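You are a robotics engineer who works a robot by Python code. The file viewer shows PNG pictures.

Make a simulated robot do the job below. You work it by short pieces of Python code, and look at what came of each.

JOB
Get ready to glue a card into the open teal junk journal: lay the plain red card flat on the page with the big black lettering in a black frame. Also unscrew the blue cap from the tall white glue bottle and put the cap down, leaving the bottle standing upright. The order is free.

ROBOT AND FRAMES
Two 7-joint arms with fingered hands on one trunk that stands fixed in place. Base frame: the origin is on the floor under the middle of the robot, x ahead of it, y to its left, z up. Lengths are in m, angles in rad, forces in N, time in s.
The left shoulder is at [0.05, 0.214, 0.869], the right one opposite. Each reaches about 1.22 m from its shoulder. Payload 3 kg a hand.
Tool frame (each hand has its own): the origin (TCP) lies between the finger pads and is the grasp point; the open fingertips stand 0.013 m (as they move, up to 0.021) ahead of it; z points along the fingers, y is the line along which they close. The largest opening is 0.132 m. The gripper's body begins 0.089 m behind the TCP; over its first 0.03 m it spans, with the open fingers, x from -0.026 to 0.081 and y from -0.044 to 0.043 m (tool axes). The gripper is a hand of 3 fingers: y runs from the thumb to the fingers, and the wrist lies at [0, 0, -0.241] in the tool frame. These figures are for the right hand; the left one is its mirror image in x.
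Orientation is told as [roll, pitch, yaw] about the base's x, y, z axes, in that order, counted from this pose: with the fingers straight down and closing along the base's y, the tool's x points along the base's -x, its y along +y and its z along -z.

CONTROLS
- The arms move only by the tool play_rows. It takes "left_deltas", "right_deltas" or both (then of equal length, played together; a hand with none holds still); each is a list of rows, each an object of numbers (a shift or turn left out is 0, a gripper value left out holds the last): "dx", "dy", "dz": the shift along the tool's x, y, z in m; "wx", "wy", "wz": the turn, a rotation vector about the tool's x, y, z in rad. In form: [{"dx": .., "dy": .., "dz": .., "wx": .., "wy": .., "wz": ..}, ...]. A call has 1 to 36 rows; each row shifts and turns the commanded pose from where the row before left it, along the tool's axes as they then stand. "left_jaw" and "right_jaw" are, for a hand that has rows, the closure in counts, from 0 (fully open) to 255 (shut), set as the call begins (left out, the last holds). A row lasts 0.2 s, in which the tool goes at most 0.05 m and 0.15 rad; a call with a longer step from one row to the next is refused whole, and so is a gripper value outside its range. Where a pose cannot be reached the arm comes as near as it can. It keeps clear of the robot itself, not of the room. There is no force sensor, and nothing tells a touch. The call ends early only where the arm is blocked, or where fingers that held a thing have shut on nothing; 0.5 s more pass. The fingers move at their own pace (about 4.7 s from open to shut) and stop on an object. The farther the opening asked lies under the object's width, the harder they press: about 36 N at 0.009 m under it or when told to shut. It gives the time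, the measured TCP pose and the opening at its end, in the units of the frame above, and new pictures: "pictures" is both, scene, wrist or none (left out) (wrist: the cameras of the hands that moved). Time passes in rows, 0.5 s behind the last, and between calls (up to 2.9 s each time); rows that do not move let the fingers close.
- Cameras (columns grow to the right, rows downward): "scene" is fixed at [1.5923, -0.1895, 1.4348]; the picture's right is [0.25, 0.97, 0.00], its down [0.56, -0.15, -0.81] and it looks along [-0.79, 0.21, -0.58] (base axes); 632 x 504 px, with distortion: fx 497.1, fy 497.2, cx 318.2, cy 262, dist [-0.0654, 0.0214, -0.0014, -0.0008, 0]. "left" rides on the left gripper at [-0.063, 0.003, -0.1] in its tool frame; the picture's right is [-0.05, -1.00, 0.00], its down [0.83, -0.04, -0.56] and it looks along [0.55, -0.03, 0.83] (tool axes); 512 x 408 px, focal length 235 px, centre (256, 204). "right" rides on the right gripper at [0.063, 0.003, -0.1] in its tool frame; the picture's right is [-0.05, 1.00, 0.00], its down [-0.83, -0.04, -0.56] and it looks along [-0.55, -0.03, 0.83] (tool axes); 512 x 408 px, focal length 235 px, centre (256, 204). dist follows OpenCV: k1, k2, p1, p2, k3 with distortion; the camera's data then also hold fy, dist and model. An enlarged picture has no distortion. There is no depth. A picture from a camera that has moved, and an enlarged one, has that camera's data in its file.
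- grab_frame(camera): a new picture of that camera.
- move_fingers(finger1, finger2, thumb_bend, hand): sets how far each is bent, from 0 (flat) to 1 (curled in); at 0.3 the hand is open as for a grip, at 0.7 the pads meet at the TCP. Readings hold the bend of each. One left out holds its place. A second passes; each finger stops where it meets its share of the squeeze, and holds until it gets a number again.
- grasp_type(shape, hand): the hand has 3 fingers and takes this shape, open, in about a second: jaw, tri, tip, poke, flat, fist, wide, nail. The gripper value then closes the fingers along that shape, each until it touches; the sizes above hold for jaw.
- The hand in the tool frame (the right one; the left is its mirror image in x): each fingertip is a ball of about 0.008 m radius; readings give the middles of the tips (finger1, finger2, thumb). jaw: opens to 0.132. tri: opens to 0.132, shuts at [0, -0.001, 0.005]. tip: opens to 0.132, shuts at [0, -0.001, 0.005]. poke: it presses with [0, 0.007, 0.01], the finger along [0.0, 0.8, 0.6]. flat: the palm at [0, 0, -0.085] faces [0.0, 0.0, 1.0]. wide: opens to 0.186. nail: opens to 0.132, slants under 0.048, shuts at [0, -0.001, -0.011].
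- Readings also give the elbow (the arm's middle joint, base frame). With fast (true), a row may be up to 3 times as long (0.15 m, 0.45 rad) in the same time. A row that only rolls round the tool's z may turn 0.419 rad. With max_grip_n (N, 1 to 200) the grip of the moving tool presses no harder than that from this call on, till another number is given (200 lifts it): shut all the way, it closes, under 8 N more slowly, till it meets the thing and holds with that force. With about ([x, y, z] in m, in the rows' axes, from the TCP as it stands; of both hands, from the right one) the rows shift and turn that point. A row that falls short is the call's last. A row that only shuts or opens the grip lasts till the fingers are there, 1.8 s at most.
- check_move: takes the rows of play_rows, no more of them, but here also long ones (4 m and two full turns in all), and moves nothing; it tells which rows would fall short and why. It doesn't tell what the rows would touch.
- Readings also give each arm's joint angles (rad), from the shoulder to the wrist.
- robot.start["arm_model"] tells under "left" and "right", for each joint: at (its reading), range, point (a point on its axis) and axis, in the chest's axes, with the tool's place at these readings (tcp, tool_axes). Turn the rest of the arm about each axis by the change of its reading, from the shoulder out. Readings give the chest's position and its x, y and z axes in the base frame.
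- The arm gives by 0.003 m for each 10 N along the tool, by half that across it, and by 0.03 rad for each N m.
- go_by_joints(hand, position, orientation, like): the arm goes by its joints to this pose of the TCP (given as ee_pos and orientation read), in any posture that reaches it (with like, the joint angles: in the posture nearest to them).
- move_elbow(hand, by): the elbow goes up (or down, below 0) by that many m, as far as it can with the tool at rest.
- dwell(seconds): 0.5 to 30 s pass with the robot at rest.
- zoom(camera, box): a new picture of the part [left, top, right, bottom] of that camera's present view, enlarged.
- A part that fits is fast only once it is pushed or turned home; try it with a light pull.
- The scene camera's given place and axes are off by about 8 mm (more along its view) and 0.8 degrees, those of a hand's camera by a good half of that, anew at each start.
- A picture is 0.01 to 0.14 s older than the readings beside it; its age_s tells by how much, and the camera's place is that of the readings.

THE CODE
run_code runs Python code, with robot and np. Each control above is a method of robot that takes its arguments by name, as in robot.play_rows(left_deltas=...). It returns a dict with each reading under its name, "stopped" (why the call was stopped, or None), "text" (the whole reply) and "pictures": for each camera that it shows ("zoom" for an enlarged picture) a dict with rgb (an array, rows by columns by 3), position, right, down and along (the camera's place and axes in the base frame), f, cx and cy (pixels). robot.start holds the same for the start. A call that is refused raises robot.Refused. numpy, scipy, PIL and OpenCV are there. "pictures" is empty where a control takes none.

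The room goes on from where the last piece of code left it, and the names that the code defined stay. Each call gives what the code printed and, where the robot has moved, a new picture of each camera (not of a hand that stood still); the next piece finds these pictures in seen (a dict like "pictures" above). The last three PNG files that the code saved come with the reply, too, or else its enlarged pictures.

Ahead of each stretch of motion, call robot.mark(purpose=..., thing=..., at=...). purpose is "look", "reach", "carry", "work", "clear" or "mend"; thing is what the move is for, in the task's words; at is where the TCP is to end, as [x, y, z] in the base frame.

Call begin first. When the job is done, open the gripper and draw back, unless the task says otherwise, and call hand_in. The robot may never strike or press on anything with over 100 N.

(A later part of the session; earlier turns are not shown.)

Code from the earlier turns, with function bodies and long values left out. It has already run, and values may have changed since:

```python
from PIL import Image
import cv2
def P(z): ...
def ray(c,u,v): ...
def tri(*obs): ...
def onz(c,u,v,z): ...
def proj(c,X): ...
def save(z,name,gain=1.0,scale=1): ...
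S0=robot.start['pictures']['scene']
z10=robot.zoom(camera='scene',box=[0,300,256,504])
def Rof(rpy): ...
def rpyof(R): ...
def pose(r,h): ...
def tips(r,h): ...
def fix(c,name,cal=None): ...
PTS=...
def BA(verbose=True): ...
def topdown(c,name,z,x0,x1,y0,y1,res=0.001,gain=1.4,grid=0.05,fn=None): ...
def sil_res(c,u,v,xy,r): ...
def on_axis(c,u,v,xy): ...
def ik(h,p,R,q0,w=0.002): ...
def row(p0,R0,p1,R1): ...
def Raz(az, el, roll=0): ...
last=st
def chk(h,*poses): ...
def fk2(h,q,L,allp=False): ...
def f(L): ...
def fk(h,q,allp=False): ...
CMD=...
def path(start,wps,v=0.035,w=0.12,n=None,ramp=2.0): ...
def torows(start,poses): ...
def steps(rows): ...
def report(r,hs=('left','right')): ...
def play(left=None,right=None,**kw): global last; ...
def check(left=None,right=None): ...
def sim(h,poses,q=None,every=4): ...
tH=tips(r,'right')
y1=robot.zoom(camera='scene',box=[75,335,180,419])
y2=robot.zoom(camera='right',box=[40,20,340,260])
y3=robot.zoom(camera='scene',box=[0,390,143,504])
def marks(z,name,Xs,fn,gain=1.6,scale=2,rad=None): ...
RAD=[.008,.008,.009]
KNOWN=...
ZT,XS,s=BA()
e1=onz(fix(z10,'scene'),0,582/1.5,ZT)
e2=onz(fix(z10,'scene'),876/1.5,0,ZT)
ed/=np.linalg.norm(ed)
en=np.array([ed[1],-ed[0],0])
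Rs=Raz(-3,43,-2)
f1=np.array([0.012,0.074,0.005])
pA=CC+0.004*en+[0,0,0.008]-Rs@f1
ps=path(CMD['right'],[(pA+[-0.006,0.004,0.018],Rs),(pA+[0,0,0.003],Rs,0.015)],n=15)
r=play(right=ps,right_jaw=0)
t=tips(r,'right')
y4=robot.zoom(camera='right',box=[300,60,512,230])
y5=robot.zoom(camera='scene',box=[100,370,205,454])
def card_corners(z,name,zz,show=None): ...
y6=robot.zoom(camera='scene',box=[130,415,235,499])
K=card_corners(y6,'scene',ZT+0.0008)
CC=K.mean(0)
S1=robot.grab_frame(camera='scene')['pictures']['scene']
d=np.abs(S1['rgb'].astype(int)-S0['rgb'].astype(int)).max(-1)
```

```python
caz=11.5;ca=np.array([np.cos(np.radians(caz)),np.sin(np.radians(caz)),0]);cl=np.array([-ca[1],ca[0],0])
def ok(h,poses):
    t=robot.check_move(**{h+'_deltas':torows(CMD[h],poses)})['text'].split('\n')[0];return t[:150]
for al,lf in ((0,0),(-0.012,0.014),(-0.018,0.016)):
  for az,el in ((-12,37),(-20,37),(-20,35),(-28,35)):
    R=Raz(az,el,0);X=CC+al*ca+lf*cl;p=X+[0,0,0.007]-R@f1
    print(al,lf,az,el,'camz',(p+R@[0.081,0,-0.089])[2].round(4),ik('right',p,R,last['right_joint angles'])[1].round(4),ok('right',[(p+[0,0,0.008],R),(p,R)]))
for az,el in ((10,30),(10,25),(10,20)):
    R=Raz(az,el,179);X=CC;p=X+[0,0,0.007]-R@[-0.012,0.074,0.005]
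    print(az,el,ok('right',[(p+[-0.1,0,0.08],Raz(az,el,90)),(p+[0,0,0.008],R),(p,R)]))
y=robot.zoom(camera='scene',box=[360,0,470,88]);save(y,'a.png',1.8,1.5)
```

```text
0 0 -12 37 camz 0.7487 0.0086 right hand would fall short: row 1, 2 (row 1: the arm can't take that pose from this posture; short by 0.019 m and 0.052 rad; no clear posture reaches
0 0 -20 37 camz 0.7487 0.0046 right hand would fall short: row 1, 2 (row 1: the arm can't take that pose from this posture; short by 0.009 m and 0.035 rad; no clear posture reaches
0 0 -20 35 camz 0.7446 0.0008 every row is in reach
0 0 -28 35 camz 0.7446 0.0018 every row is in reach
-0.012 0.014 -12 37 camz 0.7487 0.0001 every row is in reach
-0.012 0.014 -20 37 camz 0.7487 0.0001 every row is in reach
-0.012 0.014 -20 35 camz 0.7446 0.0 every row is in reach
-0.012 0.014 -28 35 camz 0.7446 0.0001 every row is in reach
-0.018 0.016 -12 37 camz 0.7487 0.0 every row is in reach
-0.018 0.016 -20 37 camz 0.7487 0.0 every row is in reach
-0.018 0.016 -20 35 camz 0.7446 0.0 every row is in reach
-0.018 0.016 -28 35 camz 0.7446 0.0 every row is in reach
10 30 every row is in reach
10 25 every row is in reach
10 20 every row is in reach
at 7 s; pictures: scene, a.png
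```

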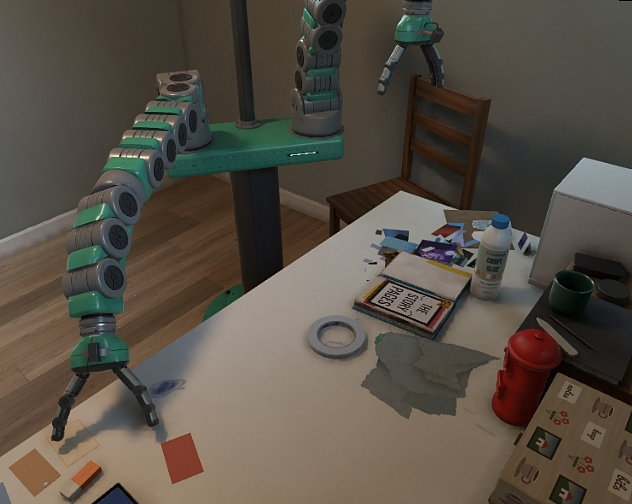

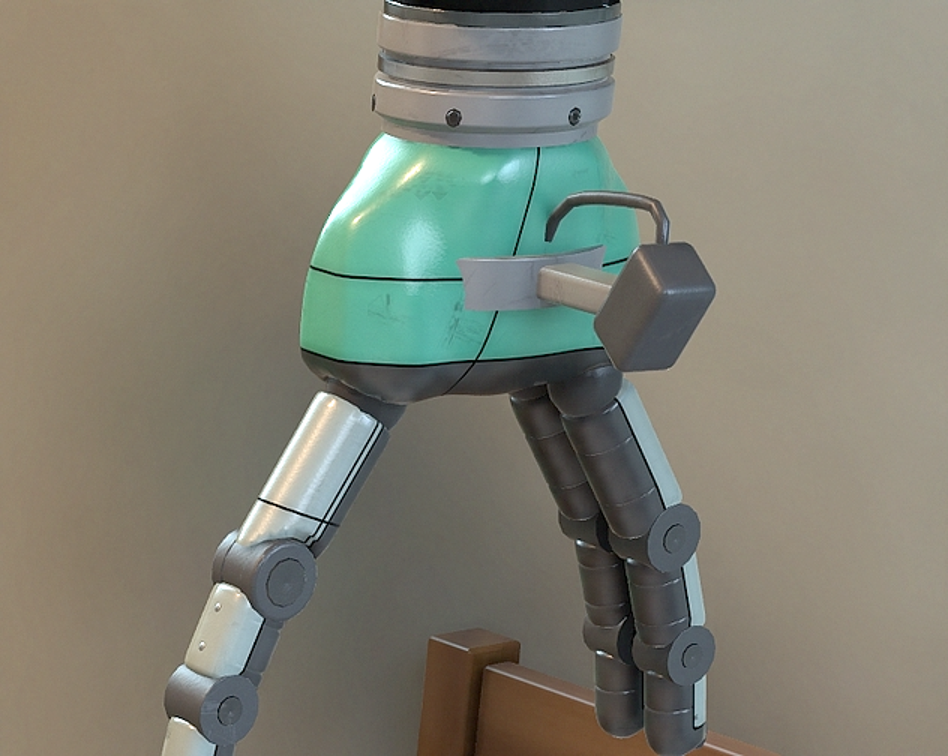

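```python
Rs=Raz(-19,35,-1.5);XP=CC-0.008*ca+0.009*cl
pA=XP+[0,0,0.008]-Rs@f1
print(pA,'thumb',pA+Rs@[0,-0.075,0.004])
p0,R0_=CMD['right']
Rm=Raz(-12,38.5,-1.7)
ps=path(CMD['right'],[((p0+pA)/2+[0,0,0.012],Rm),(pA+[0,0,0.008],Rs),(pA+[0,0,-0.002],Rs,0.004)],v=0.02,w=0.08)
check(right=ps)
robot.mark(purpose='reach',thing='plain red card',at=[float(x) for x in pA])
r=play(right=ps)
t=tips(r,'right');print(t)
y4=robot.zoom(camera='right',box=[300,60,512,230]);marks(y4,'right',list(t)+list(K),'a.png',2.2,rad=RAD)
y5=robot.zoom(camera='scene',box=[130,410,235,494]);marks(y5,'scene',list(t)+list(K),'b.png',1.5,rad=RAD)
```

```text
[ 1.0682 -0.3516  0.7625] thumb [ 1.0479 -0.4239  0.7618]
[(9, np.float64(0.0203), np.float64(0.083))]
every row is in reach
right fingertips at the last pose, as now bent (base frame): [[1.089, -0.28, 0.746], [1.102, -0.284, 0.766], [1.048, -0.424, 0.76]]
t 9.6 stopped None
right pos [ 1.0677 -0.3509  0.7612] err mm [-0.5  0.7  0.7] rot err [0.004 0.    0.001] w 0.1309 bend [0.3, 0.3, 0.31]
  tips [[0.0118, 0.0734, 0.0048], [-0.0125, 0.0752, 0.005], [-0.0001, -0.0744, 0.0041]] q [-0.136, 0.592, 0.141, -0.024, -0.234, 0.18, -1.236] elbow [0.6046, -0.2337, 0.9666]
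[[ 1.0877 -0.2805  0.7475]
 [ 1.1018 -0.2828  0.7673]
 [ 1.0478 -0.4227  0.7602]]
at 10 s; pictures: scene, right, a.png, b.png
```

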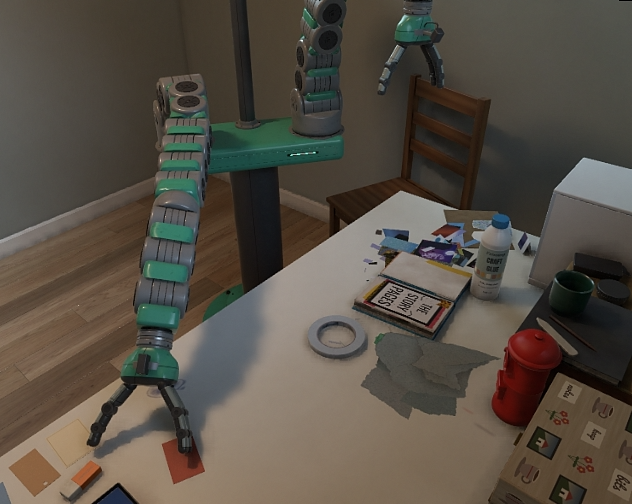

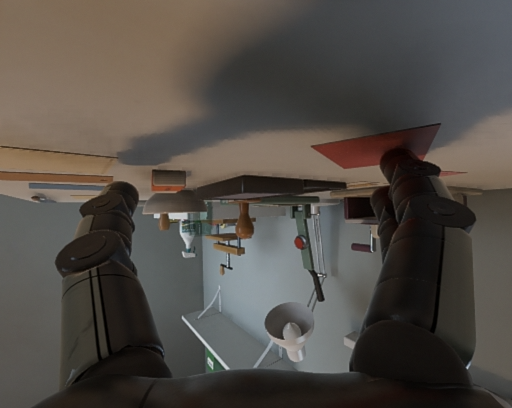

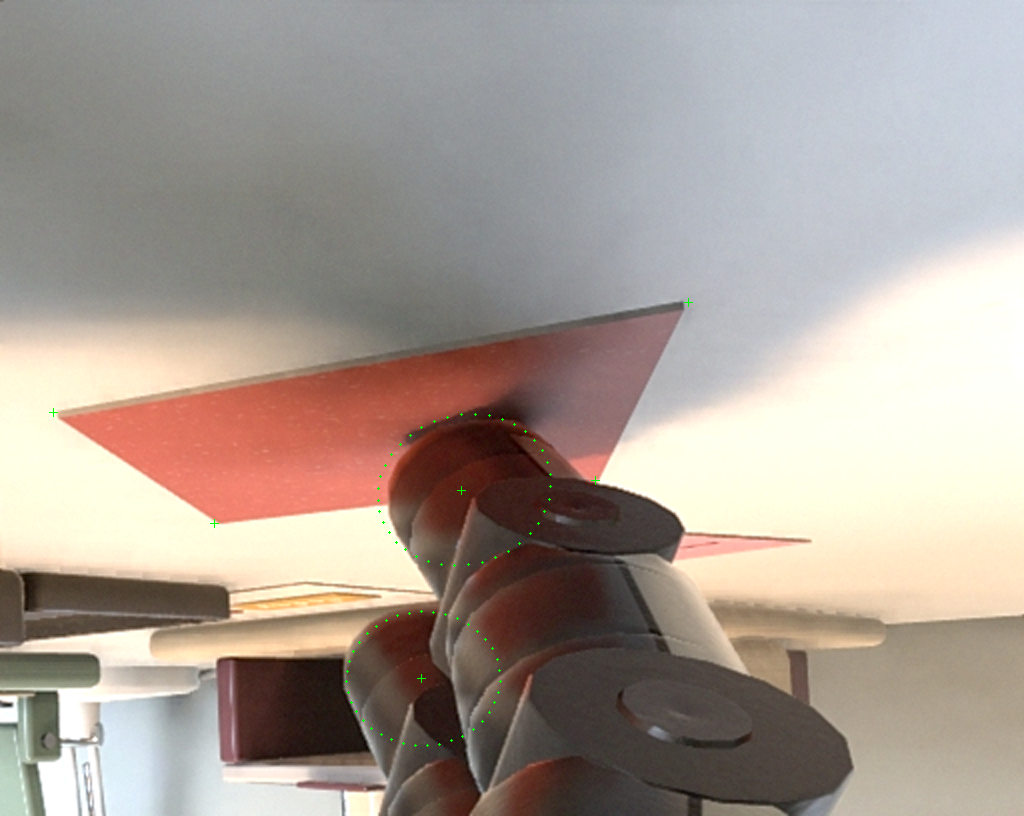

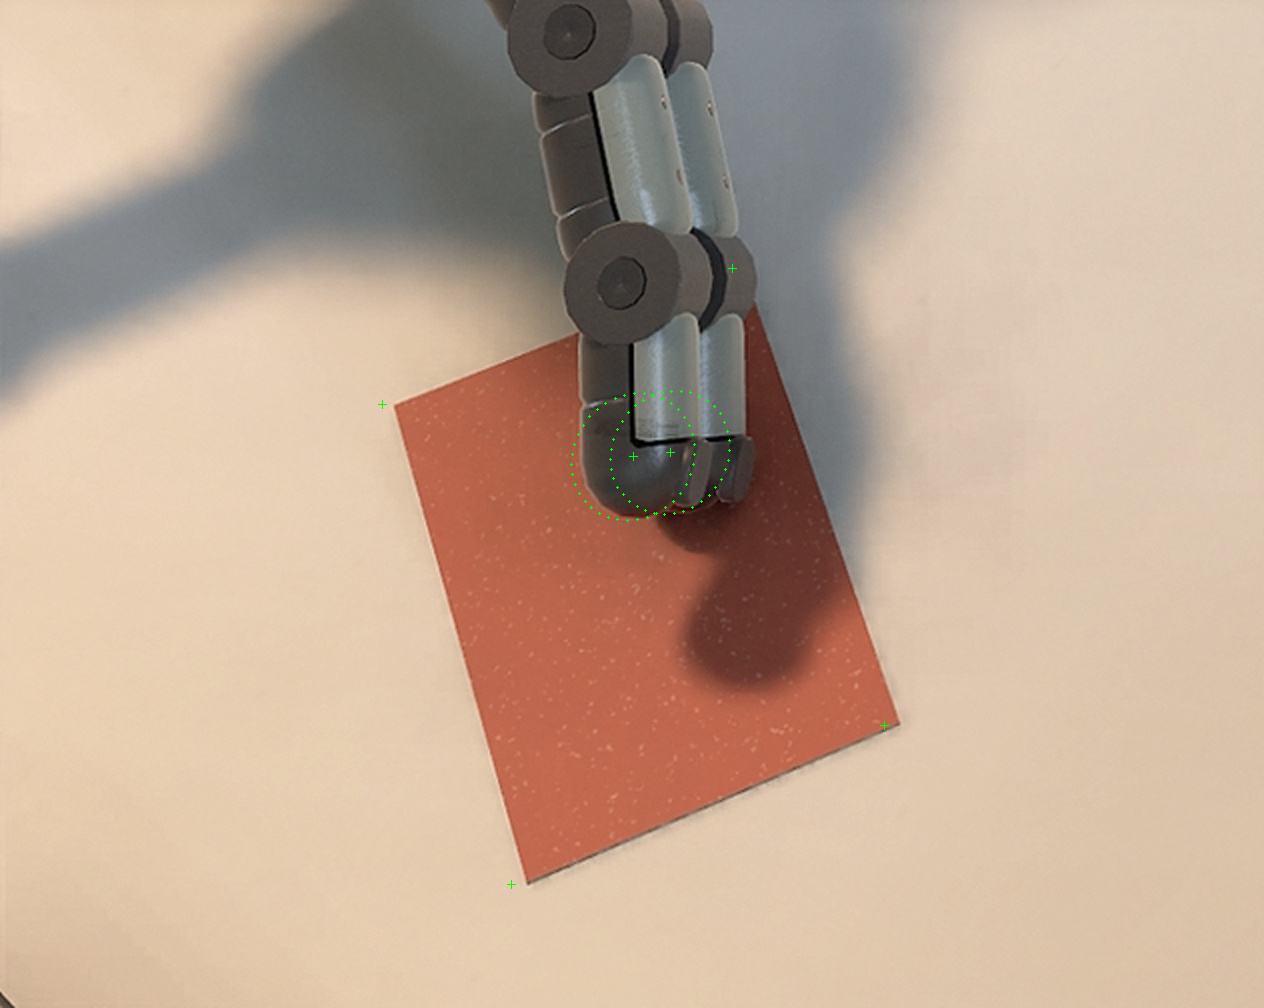

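```python
def dragpose(s,dz=-0.0035):
    k=min(1,s/0.2);R=Raz(-19+16*k,35+3*k,-1.5)
    return (XP-s*en+[0,0,0.008+dz]-R@f1,R)
ps=[dragpose(0.0)]+[dragpose(s) for s in (0.004,0.014,0.028,0.044,0.06,0.076,0.092,0.108,0.124,0.138,0.147,0.15)]
check(right=ps)
robot.mark(purpose='work',thing='plain red card',at=[float(x) for x in dragpose(0.213)[0]])
r=play(right=ps)
t=tips(r,'right');print(t)
def zoom_at(cam,X,half,base=None):
    c=fix(base if base is not None else S0,cam);u,v=proj(c,X);H,W=c['rgb'].shape[:2]
    return robot.zoom(camera=cam,box=[int(max(0,u-half)),int(max(0,v-half*0.8)),int(min(W,u+half)),int(min(H,v+half*0.8))])
y5=zoom_at('scene',t[0],55);marks(y5,'scene',list(t),'b.png',1.5,rad=RAD)
K=card_corners(y5,'scene',ZT+0.0008);print((K-e1)@en,(K.mean(0)-e1)@en,(t[0]-e1)@en)
```

```text
[(13, np.float64(0.0149), np.float64(0.023))]
every row is in reach
right fingertips at the last pose, as now bent (base frame): [[0.966, -0.368, 0.745], [0.981, -0.368, 0.764], [0.957, -0.516, 0.758]]
t 12.7 stopped None
right pos [ 0.9607 -0.442   0.7605] err mm [-1.1 -0.6  1.7] rot err [ 0.017 -0.004 -0.008] w 0.1309 bend [0.29, 0.3, 0.31]
  tips [[0.0121, 0.0747, 0.0054], [-0.0126, 0.0742, 0.0052], [-0.0001, -0.0744, 0.0041]] q [0.913, 0.471, -0.445, 0.145, 0.005, 0.056, -1.431] elbow [0.5213, -0.3945, 1.0512]
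[[ 0.9663 -0.3675  0.7473]
 [ 0.9809 -0.3696  0.7671]
 [ 0.9555 -0.5163  0.7584]]
((991.3280639648438, -371.0978088378906), (50.22405242919922, 80.32540893554688), 68.87150573730469)
[0.0495 0.0937 0.1356 0.0914] 0.0925422166581489 0.07423309313294171
at 13 s; pictures: scene, right, b.png
```

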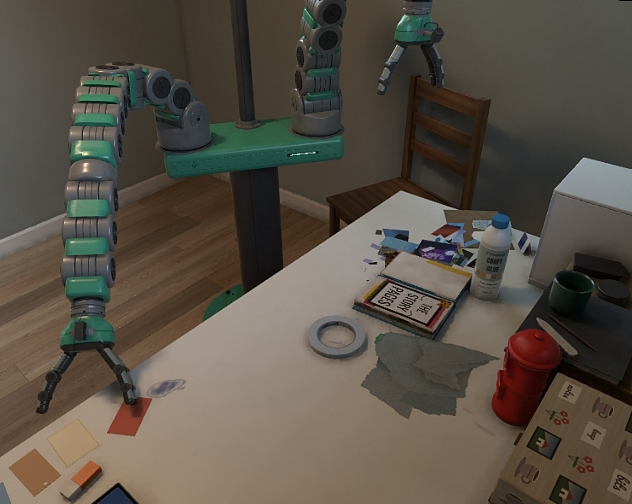

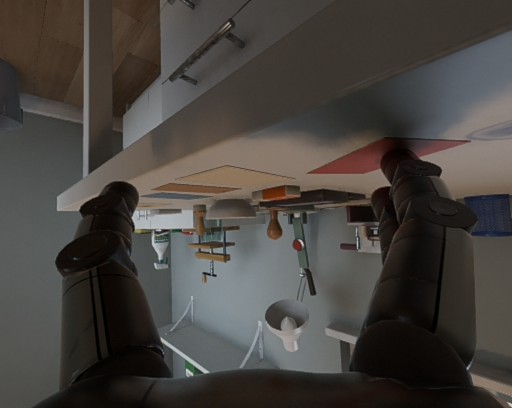

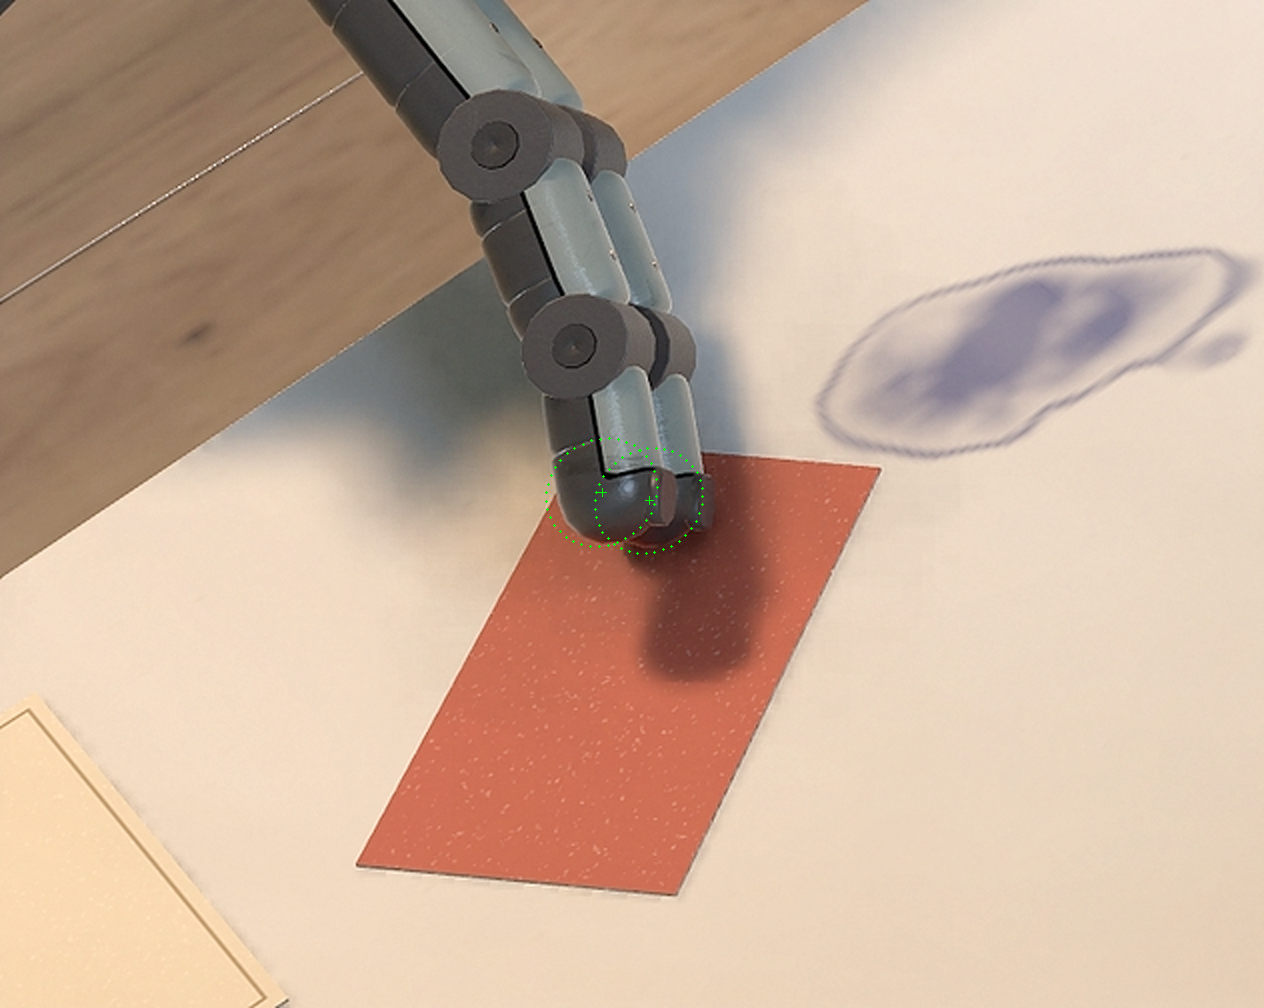

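```python
X0=XP-0.15*en;R1=CMD['right'][1]
dv=-en+0.2*ed
ps=[(X0+s*dv+[0,0,0.008-0.004]-R1@f1,R1) for s in (0.003,0.01,0.02,0.031,0.042,0.052,0.06,0.064)]
check(right=ps)
r=play(right=ps)
t=tips(r,'right');print(t)
y5=zoom_at('scene',t[0],55);marks(y5,'scene',list(t),'b.png',1.5,rad=RAD)
K=card_corners(y5,'scene',ZT+0.0008);print((K-e1)@en,(K.mean(0)-e1)@en,(t[0]-e1)@en)
```

```text
[(8, np.float64(0.0112), np.float64(0.0))]
every row is in reach
right fingertips at the last pose, as now bent (base frame): [[0.907, -0.394, 0.744], [0.921, -0.396, 0.763], [0.897, -0.543, 0.758]]
t 14.7 stopped None
right pos [ 0.9027 -0.4694  0.7608] err mm [ 0.5 -1.3  2.5] rot err [ 0.016 -0.007 -0.011] w 0.131 bend [0.3, 0.3, 0.31]
  tips [[0.0116, 0.0729, 0.0059], [-0.0126, 0.0742, 0.0052], [-0.0001, -0.0744, 0.0041]] q [1.257, 0.456, -0.637, 0.14, 0.101, 0.054, -1.443] elbow [0.4622, -0.4202, 1.0528]
[[ 0.909  -0.3968  0.7477]
 [ 0.9231 -0.3971  0.7674]
 [ 0.8973 -0.5437  0.7587]]
((940.33837890625, -395.905517578125), (50.305908203125, 80.49532318115234), 67.63607025146484)
[-0.0061  0.0367  0.0793  0.0365] 0.03662235185421334 0.010593977806075893
at 15 s; pictures: scene, right, b.png
```

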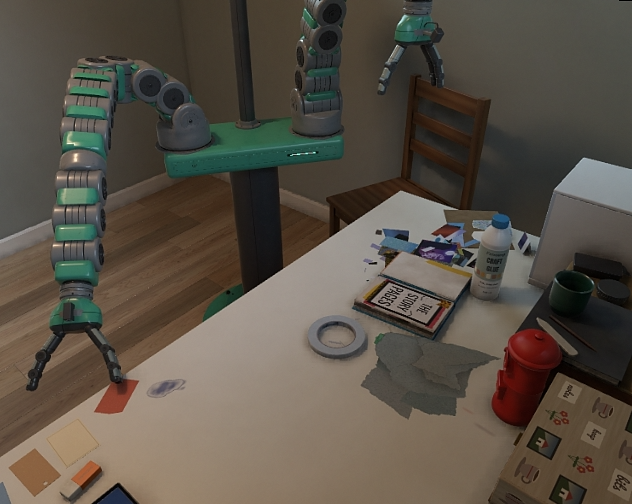

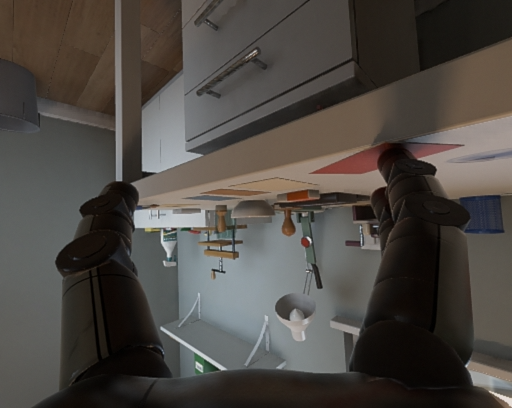

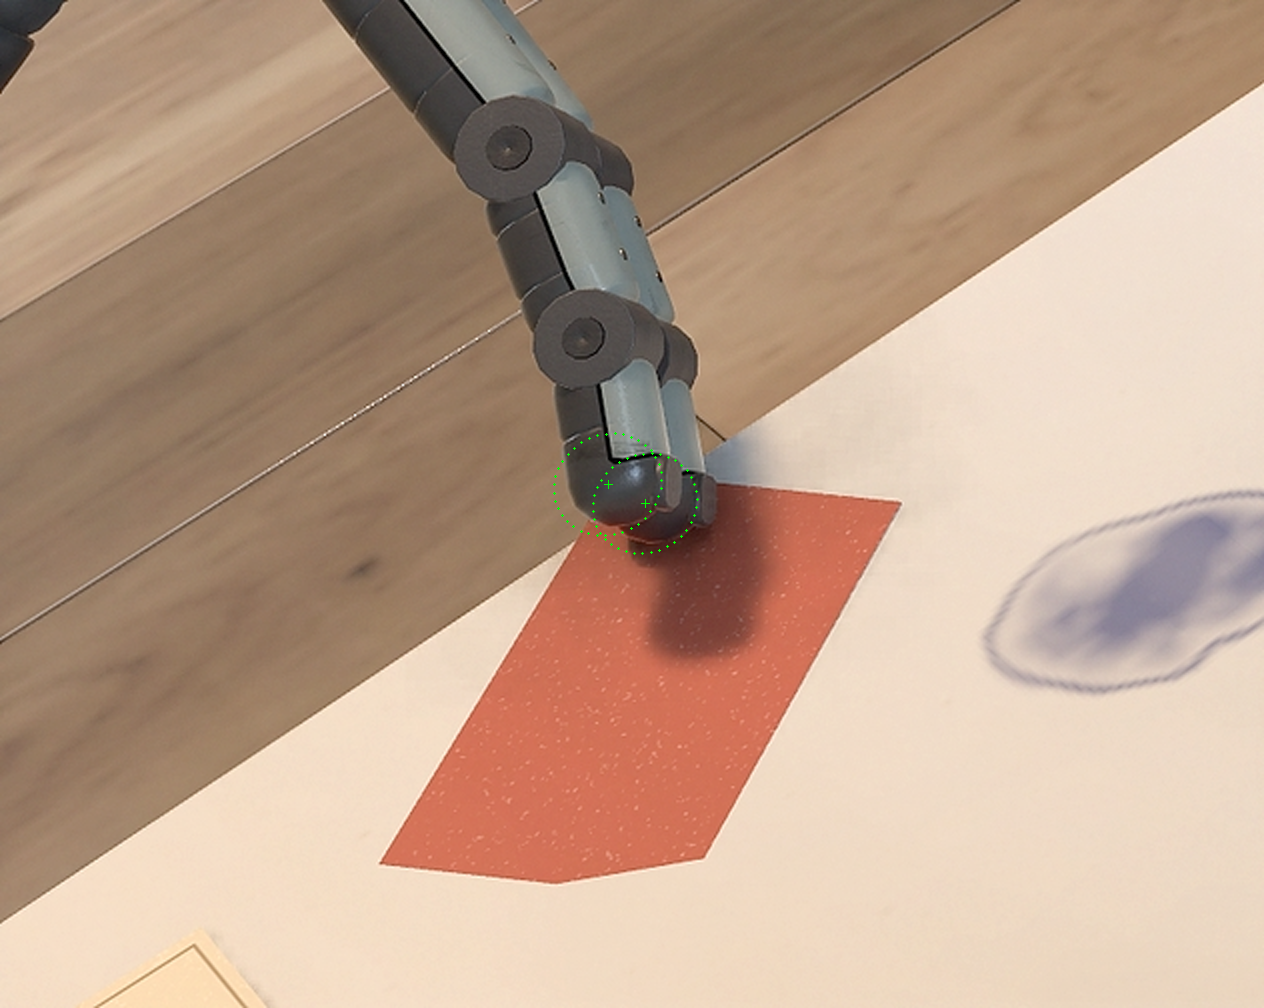

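```python
CC=K.mean(0);X1=CC+0.008*en
p0=CMD['right'][0];p1=X1+[0,0,0.008]-R1@f1
ps=path(CMD['right'],[(p0+[0.001,0,0.009],R1,0.006),((p0+p1)/2+[0,0,0.012],R1),(p1+[0,0,0.004],R1)],v=0.014,ramp=1.5)
check(right=ps)
robot.mark(purpose='reach',thing='plain red card',at=[float(x) for x in p1])
r=play(right=ps)
t=tips(r,'right');print(t)
y5=zoom_at('scene',t[0],55);marks(y5,'scene',list(t)+list(K),'b.png',1.5,rad=RAD)
K=card_corners(y5,'scene',ZT+0.0008);print((K-e1)@en,(K.mean(0)-e1)@en,(t[0]-e1)@en)
y4=robot.zoom(camera='right',box=[220,40,512,230]);marks(y4,'right',list(t)+list(K),'a.png',2.2,rad=RAD)
```

```text
[(6, np.float64(0.0151), np.float64(0.0))]
every row is in reach
right fingertips at the last pose, as now bent (base frame): [[0.948, -0.392, 0.752], [0.961, -0.392, 0.771], [0.938, -0.54, 0.766]]
t 16.4 stopped None
right pos [ 0.9431 -0.4646  0.7661] err mm [ 0.8  0.3 -0.2] rot err [ 0.    -0.002 -0.004] w 0.1309 bend [0.3, 0.3, 0.31]
  tips [[0.0116, 0.0729, 0.0059], [-0.0126, 0.0742, 0.0052], [-0.0001, -0.0744, 0.0041]] q [1.025, 0.466, -0.497, 0.143, 0.115, 0.059, -1.539] elbow [0.4994, -0.414, 1.0588]
[[ 0.9488 -0.3922  0.7518]
 [ 0.963  -0.392   0.7715]
 [ 0.9382 -0.5389  0.7652]]
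((940.2335205078125, -399.1413269042969), (50.162750244140625, 80.41869354248047), 67.35499572753906)
[-0.0079  0.0346  0.0772  0.0347] 0.03465861322098206 0.04567461503043216
at 16 s; pictures: scene, right, b.png, a.png
```

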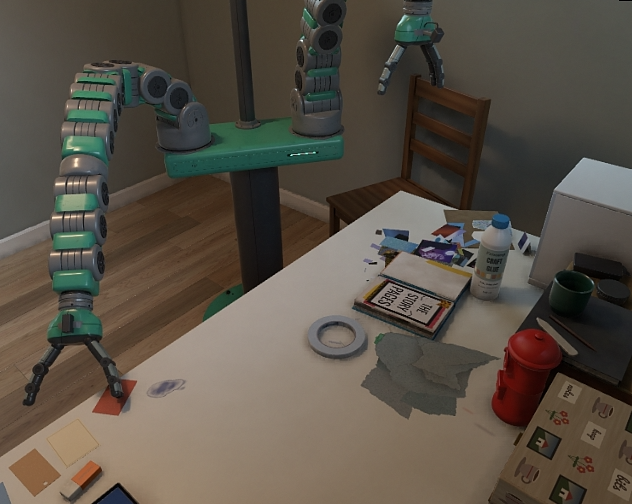

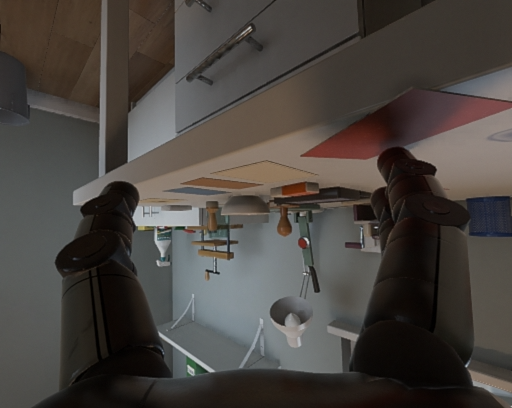

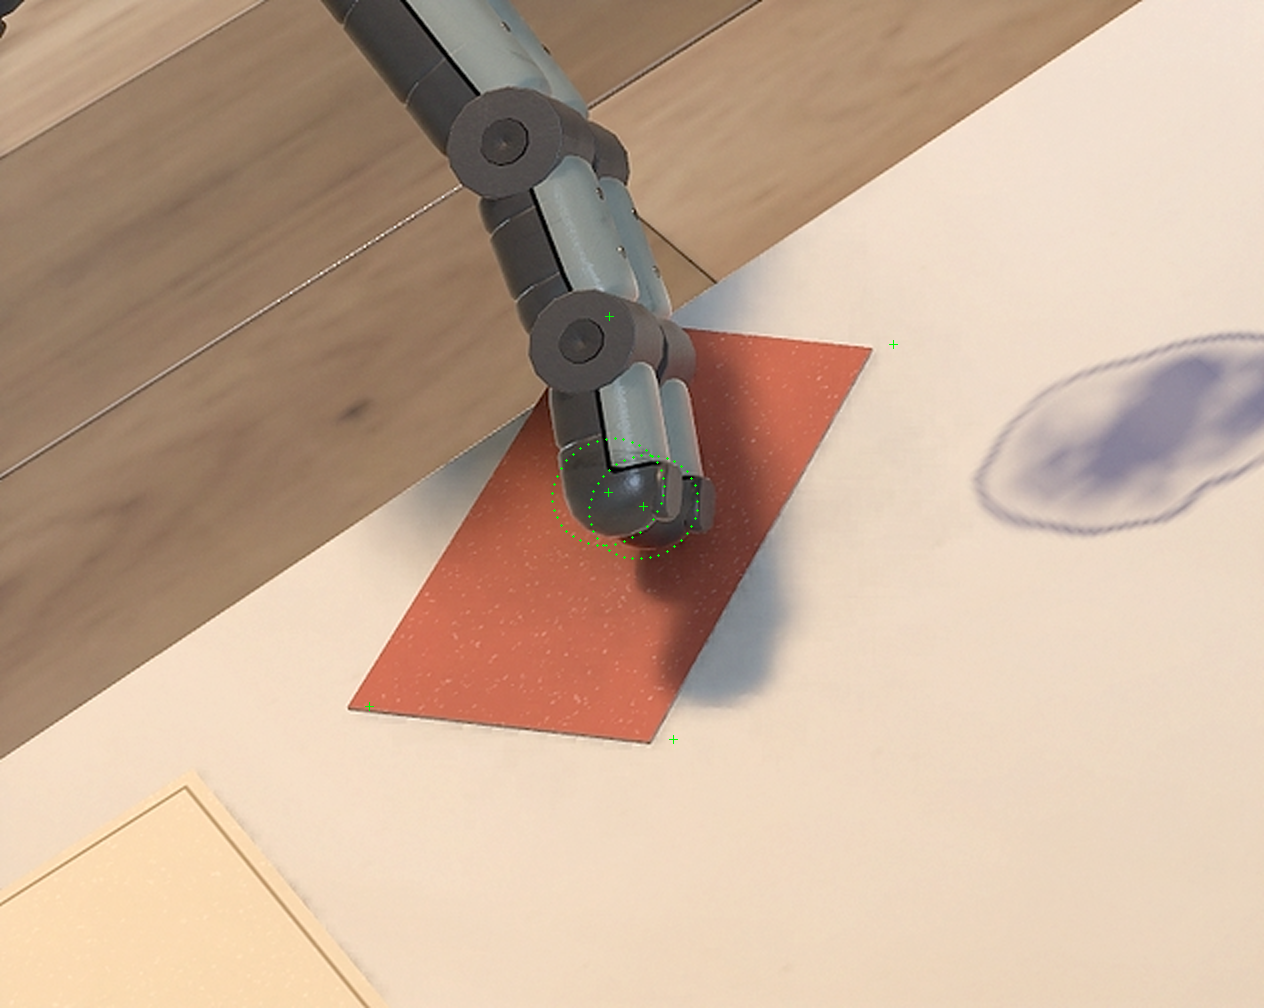

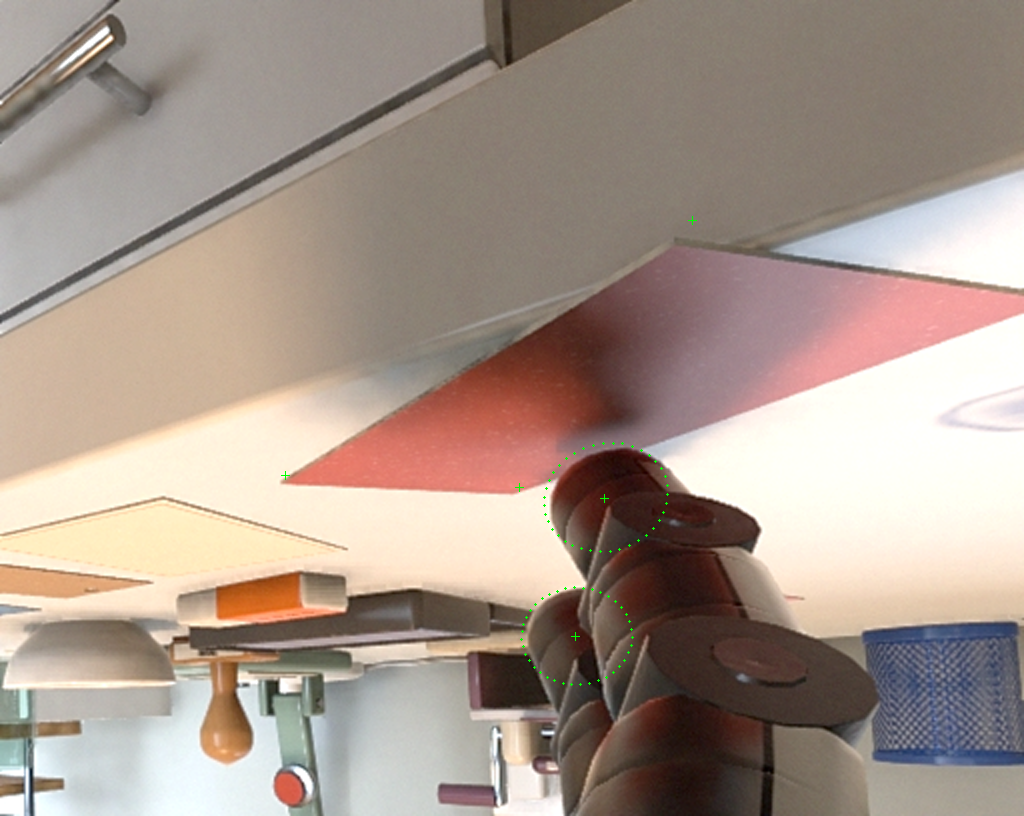

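```python
dz=np.array([0,0,-0.002])
ps=[(p1+[0,0,0.0005],R1),(p1+dz,R1)]+[(p1+dz-s*en,R1) for s in (0.002,0.007,0.013,0.019,0.0235,0.025)]+[(p1-0.025*en+[0,0,z],R1) for z in (0.003,0.012)]
robot.mark(purpose='work',thing='plain red card',at=[float(x) for x in p1-0.025*en])
r=play(right=ps)
t=tips(r,'right');print(t)
y5=zoom_at('scene',t[0],55)
K=card_corners(y5,'scene',ZT+0.0008);print(K,(K-e1)@en,(K.mean(0)-e1)@en,(t[0]-e1)@en)
marks(y5,'scene',list(t)+list(K),'b.png',1.5,rad=RAD)
y4=robot.zoom(camera='right',box=[220,0,512,230]);marks(y4,'right',list(t)+list(K)+[e1+ed*s for s in np.arange(0.1,0.3,0.01)],'a.png',2.2,rad=RAD)
```

```text
t 18.8 stopped None
right pos [ 0.9224 -0.4798  0.7742] err mm [ 0.5 -0.4 -0.1] rot err [ 0.001 -0.002 -0.002] w 0.131 bend [0.3, 0.3, 0.31]
  tips [[0.0118, 0.0744, 0.0062], [-0.0126, 0.0742, 0.0052], [-0.0001, -0.0744, 0.0041]] q [1.164, 0.461, -0.569, 0.133, 0.145, 0.07, -1.545] elbow [0.4786, -0.427, 1.0582]
[[ 0.9282 -0.4059  0.7596]
 [ 0.9421 -0.4072  0.7796]
 [ 0.9177 -0.5542  0.7733]]
((923.5786743164062, -410.06781005859375), (50.420230865478516, 82.7165756225586), 64.90670776367188)
[[ 0.8754 -0.4154  0.7402]
 [ 0.9503 -0.4504  0.7402]
 [ 0.9717 -0.4048  0.7402]
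 [ 0.8968 -0.3697  0.7402]] [-0.0275  0.0131  0.057   0.0164] 0.014754401972219758 0.020982545232354172
at 19 s; pictures: scene, right, b.png, a.png
```

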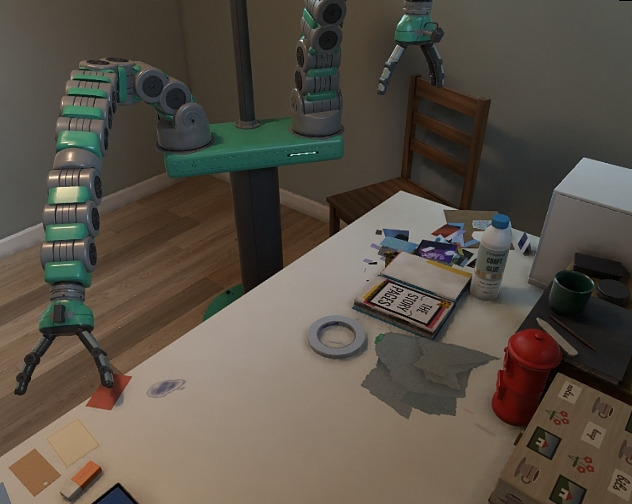

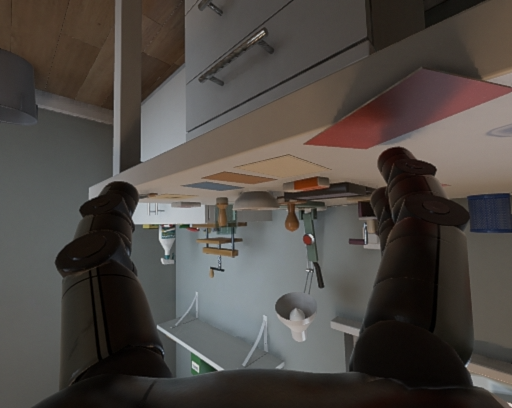

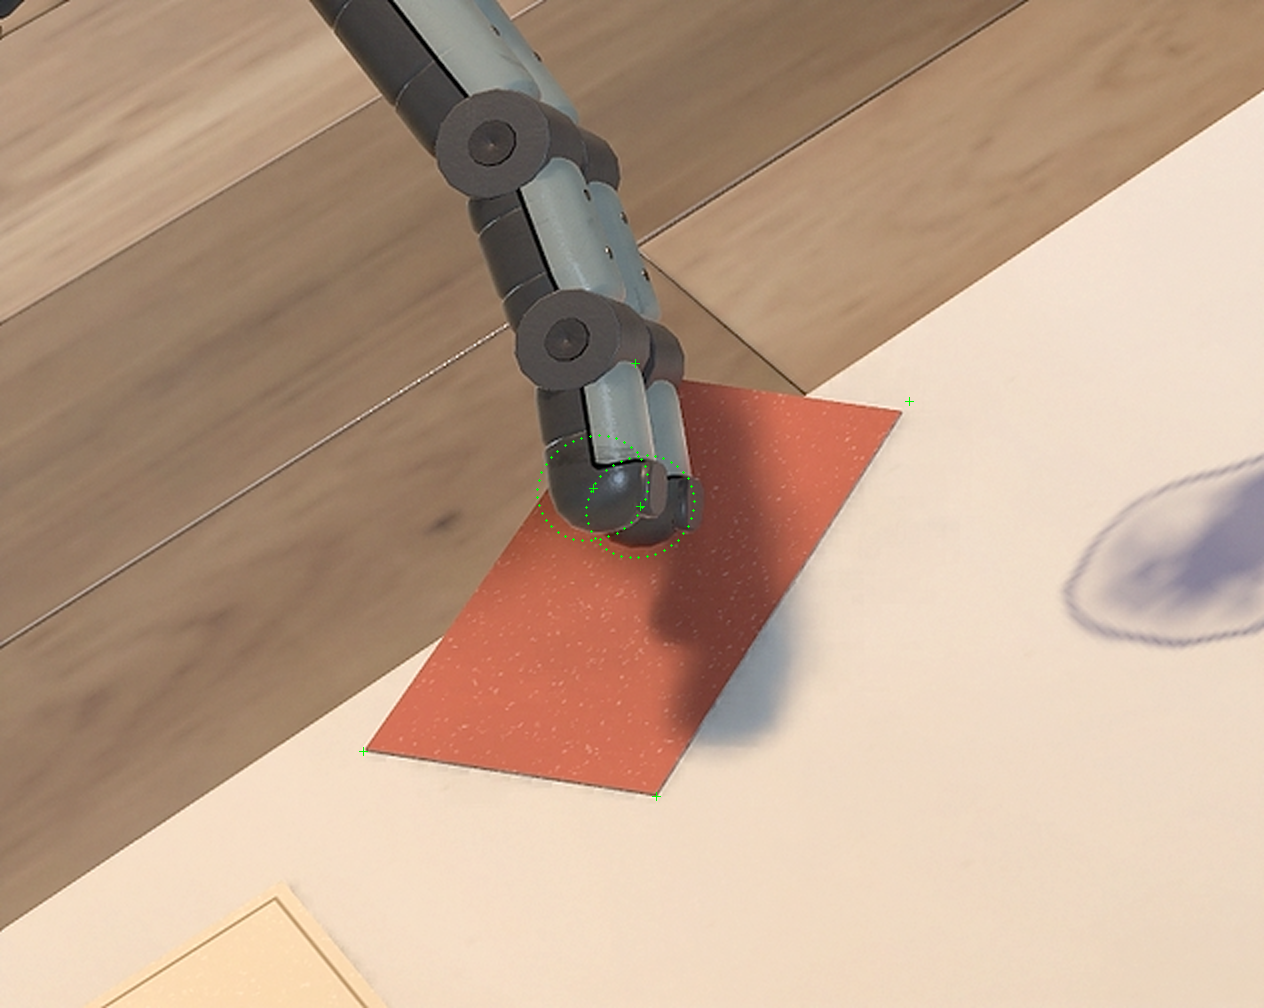

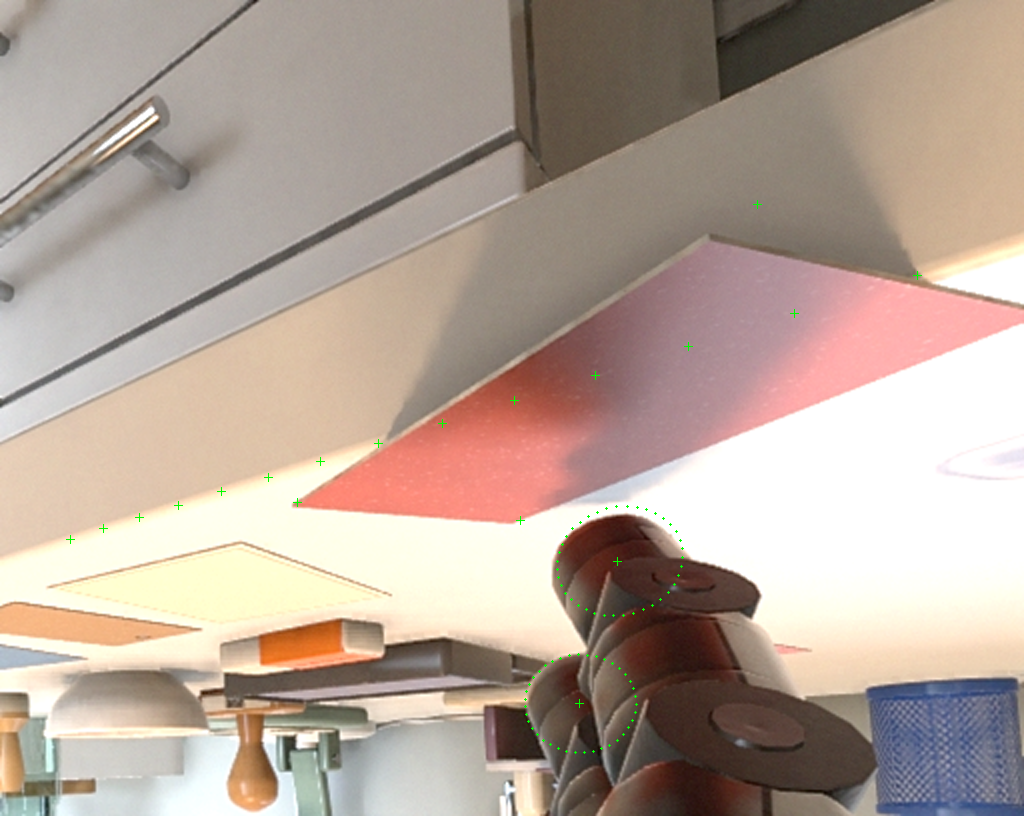

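```python
c=fix(y5,'scene');k=[onz(c,u/2,v/2,ZT+.0008) for u,v in ((366,749),(657,795),(902,412))]
K=np.array([k[0]+k[2]-k[1]]+k);print(K,(K-e1)@en,(K.mean(0)-e1)@en,onz(fix(y4,'right'),710/2,240/2,ZT+.0008))
pP=K[0]+0.01*en
for az in (65,55,45,35,20,0,-20):
  for roll in (90,-90):
    Rp=Raz(az,5,roll)
    W=[(CMD['right'][0]-0.06*en+[0,0,0.02],Raz(az*0.3,28,roll*0.3)),(pP-0.045*Rp[:,2],Rp),(pP,Rp)]
    print(az,roll,ok('right',W))
```

```text
[[ 0.8775 -0.4161  0.7402]
 [ 0.95   -0.45    0.7402]
 [ 0.9717 -0.4047  0.7402]
 [ 0.8991 -0.3707  0.7402]] [-0.0263  0.0131  0.057   0.0177] 0.015393048383532724 [ 0.8802 -0.4167  0.7402]
65 90 right hand would fall short: row 2, 3 (row 2: joint 2 at its end (1 is at the shoulder); short by 0.035 m and 0.524 rad; no clear posture reaches the 
65 -90 right hand would fall short: row 1, 2, 3 (row 1: joint 2, 3, 7 at its end (1 is at the shoulder); short by 0.004 m and 0.052 rad; no clear posture rea
55 90 right hand would fall short: row 2, 3 (row 2: joint 2 at its end (1 is at the shoulder); short by 0.015 m and 0.192 rad; no clear posture reaches the 
55 -90 right hand would fall short: row 1, 2, 3 (row 1: joint 3, 7 at its end (1 is at the shoulder); short by 0.017 m and 0.192 rad; no clear posture reache
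45 90 every row is in reach
45 -90 right hand would fall short: row 1, 2, 3 (row 1: joint 3, 7 at its end (1 is at the shoulder); short by 0.025 m and 0.262 rad; another posture of the 
35 90 every row is in reach
35 -90 right hand would fall short: row 1, 2, 3 (row 1: joint 3, 7 at its end (1 is at the shoulder); short by 0.027 m and 0.279 rad; another posture of the 
20 90 every row is in reach
20 -90 right hand would fall short: row 1, 2, 3 (row 1: joint 3, 7 at its end (1 is at the shoulder); short by 0.03 m and 0.297 rad; another posture of the a
0 90 right hand would fall short: row 1, 2, 3 (row 1: joint 3, 7 at its end (1 is at the shoulder); short by 0.015 m and 0.105 rad; another posture of the 
0 -90 right hand would fall short: row 1, 2, 3 (row 1: joint 3 at its end (1 is at the shoulder); short by 0.038 m and 0.332 rad; another posture of the arm
-20 90 right hand would fall short: row 1, 2, 3 (row 1: joint 3, 7 at its end (1 is at the shoulder); short by 0.024 m and 0.192 rad; another posture of the 
-20 -90 right hand would fall short: row 1, 2, 3 (row 1: joint 3 at its end (1 is at the shoulder); short by 0.038 m and 0.297 rad; another posture of the arm
at 19 s; pictures: scene
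```

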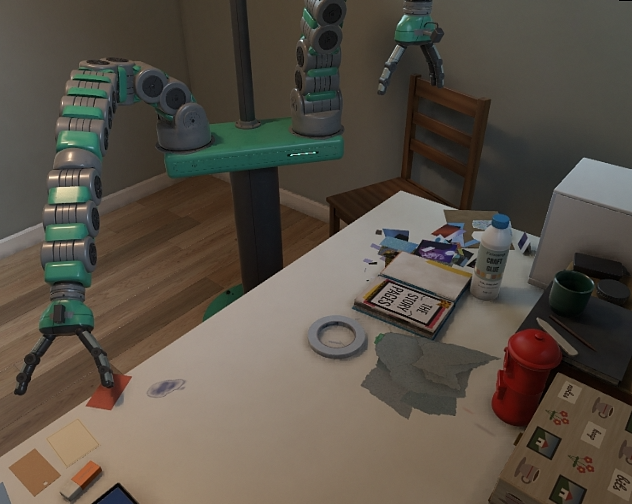

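```python
p2=p1-0.025*en+0.002*en
ps=[(p2+[0,0,0.005],R1),(p2+[0,0,0.0005],R1),(p2+dz,R1)]+[(p2+dz-s*en,R1) for s in (0.002,0.005,0.008,0.0095,0.0095)]+[(p2-0.0095*en+[0,0,z],R1) for z in (0.003,0.012)]
robot.mark(purpose='work',thing='plain red card',at=[float(x) for x in p2-0.0095*en])
r=play(right=ps)
t=tips(r,'right');print(t)
y5=zoom_at('scene',t[0],55)
K=card_corners(y5,'scene',ZT+0.0008);print(K,(K-e1)@en,(K.mean(0)-e1)@en,(t[0]-e1)@en)
marks(y5,'scene',list(t)+list(K),'b.png',1.5,rad=RAD)
y4=robot.zoom(camera='right',box=[220,0,512,230]);marks(y4,'right',list(t)+list(K)+[e1+ed*s for s in np.arange(0.1,0.3,0.01)],'a.png',2.2,rad=RAD)
```

```text
t 21.3 stopped None
right pos [ 0.9167 -0.4831  0.7731] err mm [ 0.9  0.7 -1.2] rot err [ 0.001  0.    -0.002] w 0.131 bend [0.3, 0.3, 0.31]
  tips [[0.0112, 0.074, 0.0058], [-0.0126, 0.0742, 0.0052], [-0.0001, -0.0744, 0.0041]] q [1.203, 0.461, -0.588, 0.127, 0.145, 0.072, -1.546] elbow [0.471, -0.433, 1.059]
[[ 0.9225 -0.4096  0.7592]
 [ 0.9364 -0.4105  0.7785]
 [ 0.912  -0.5575  0.7722]]
((916.5402221679688, -414.52642822265625), (50.52193832397461, 81.03129577636719), 63.64631652832031)
[[ 0.869  -0.4192  0.7402]
 [ 0.9416 -0.4551  0.7402]
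 [ 0.9641 -0.4099  0.7402]
 [ 0.8914 -0.3739  0.7402]] [-0.035   0.0033  0.0478  0.0096] 0.0064350292810202 0.01418049484211579
at 21 s; pictures: scene, right, b.png, a.png
```

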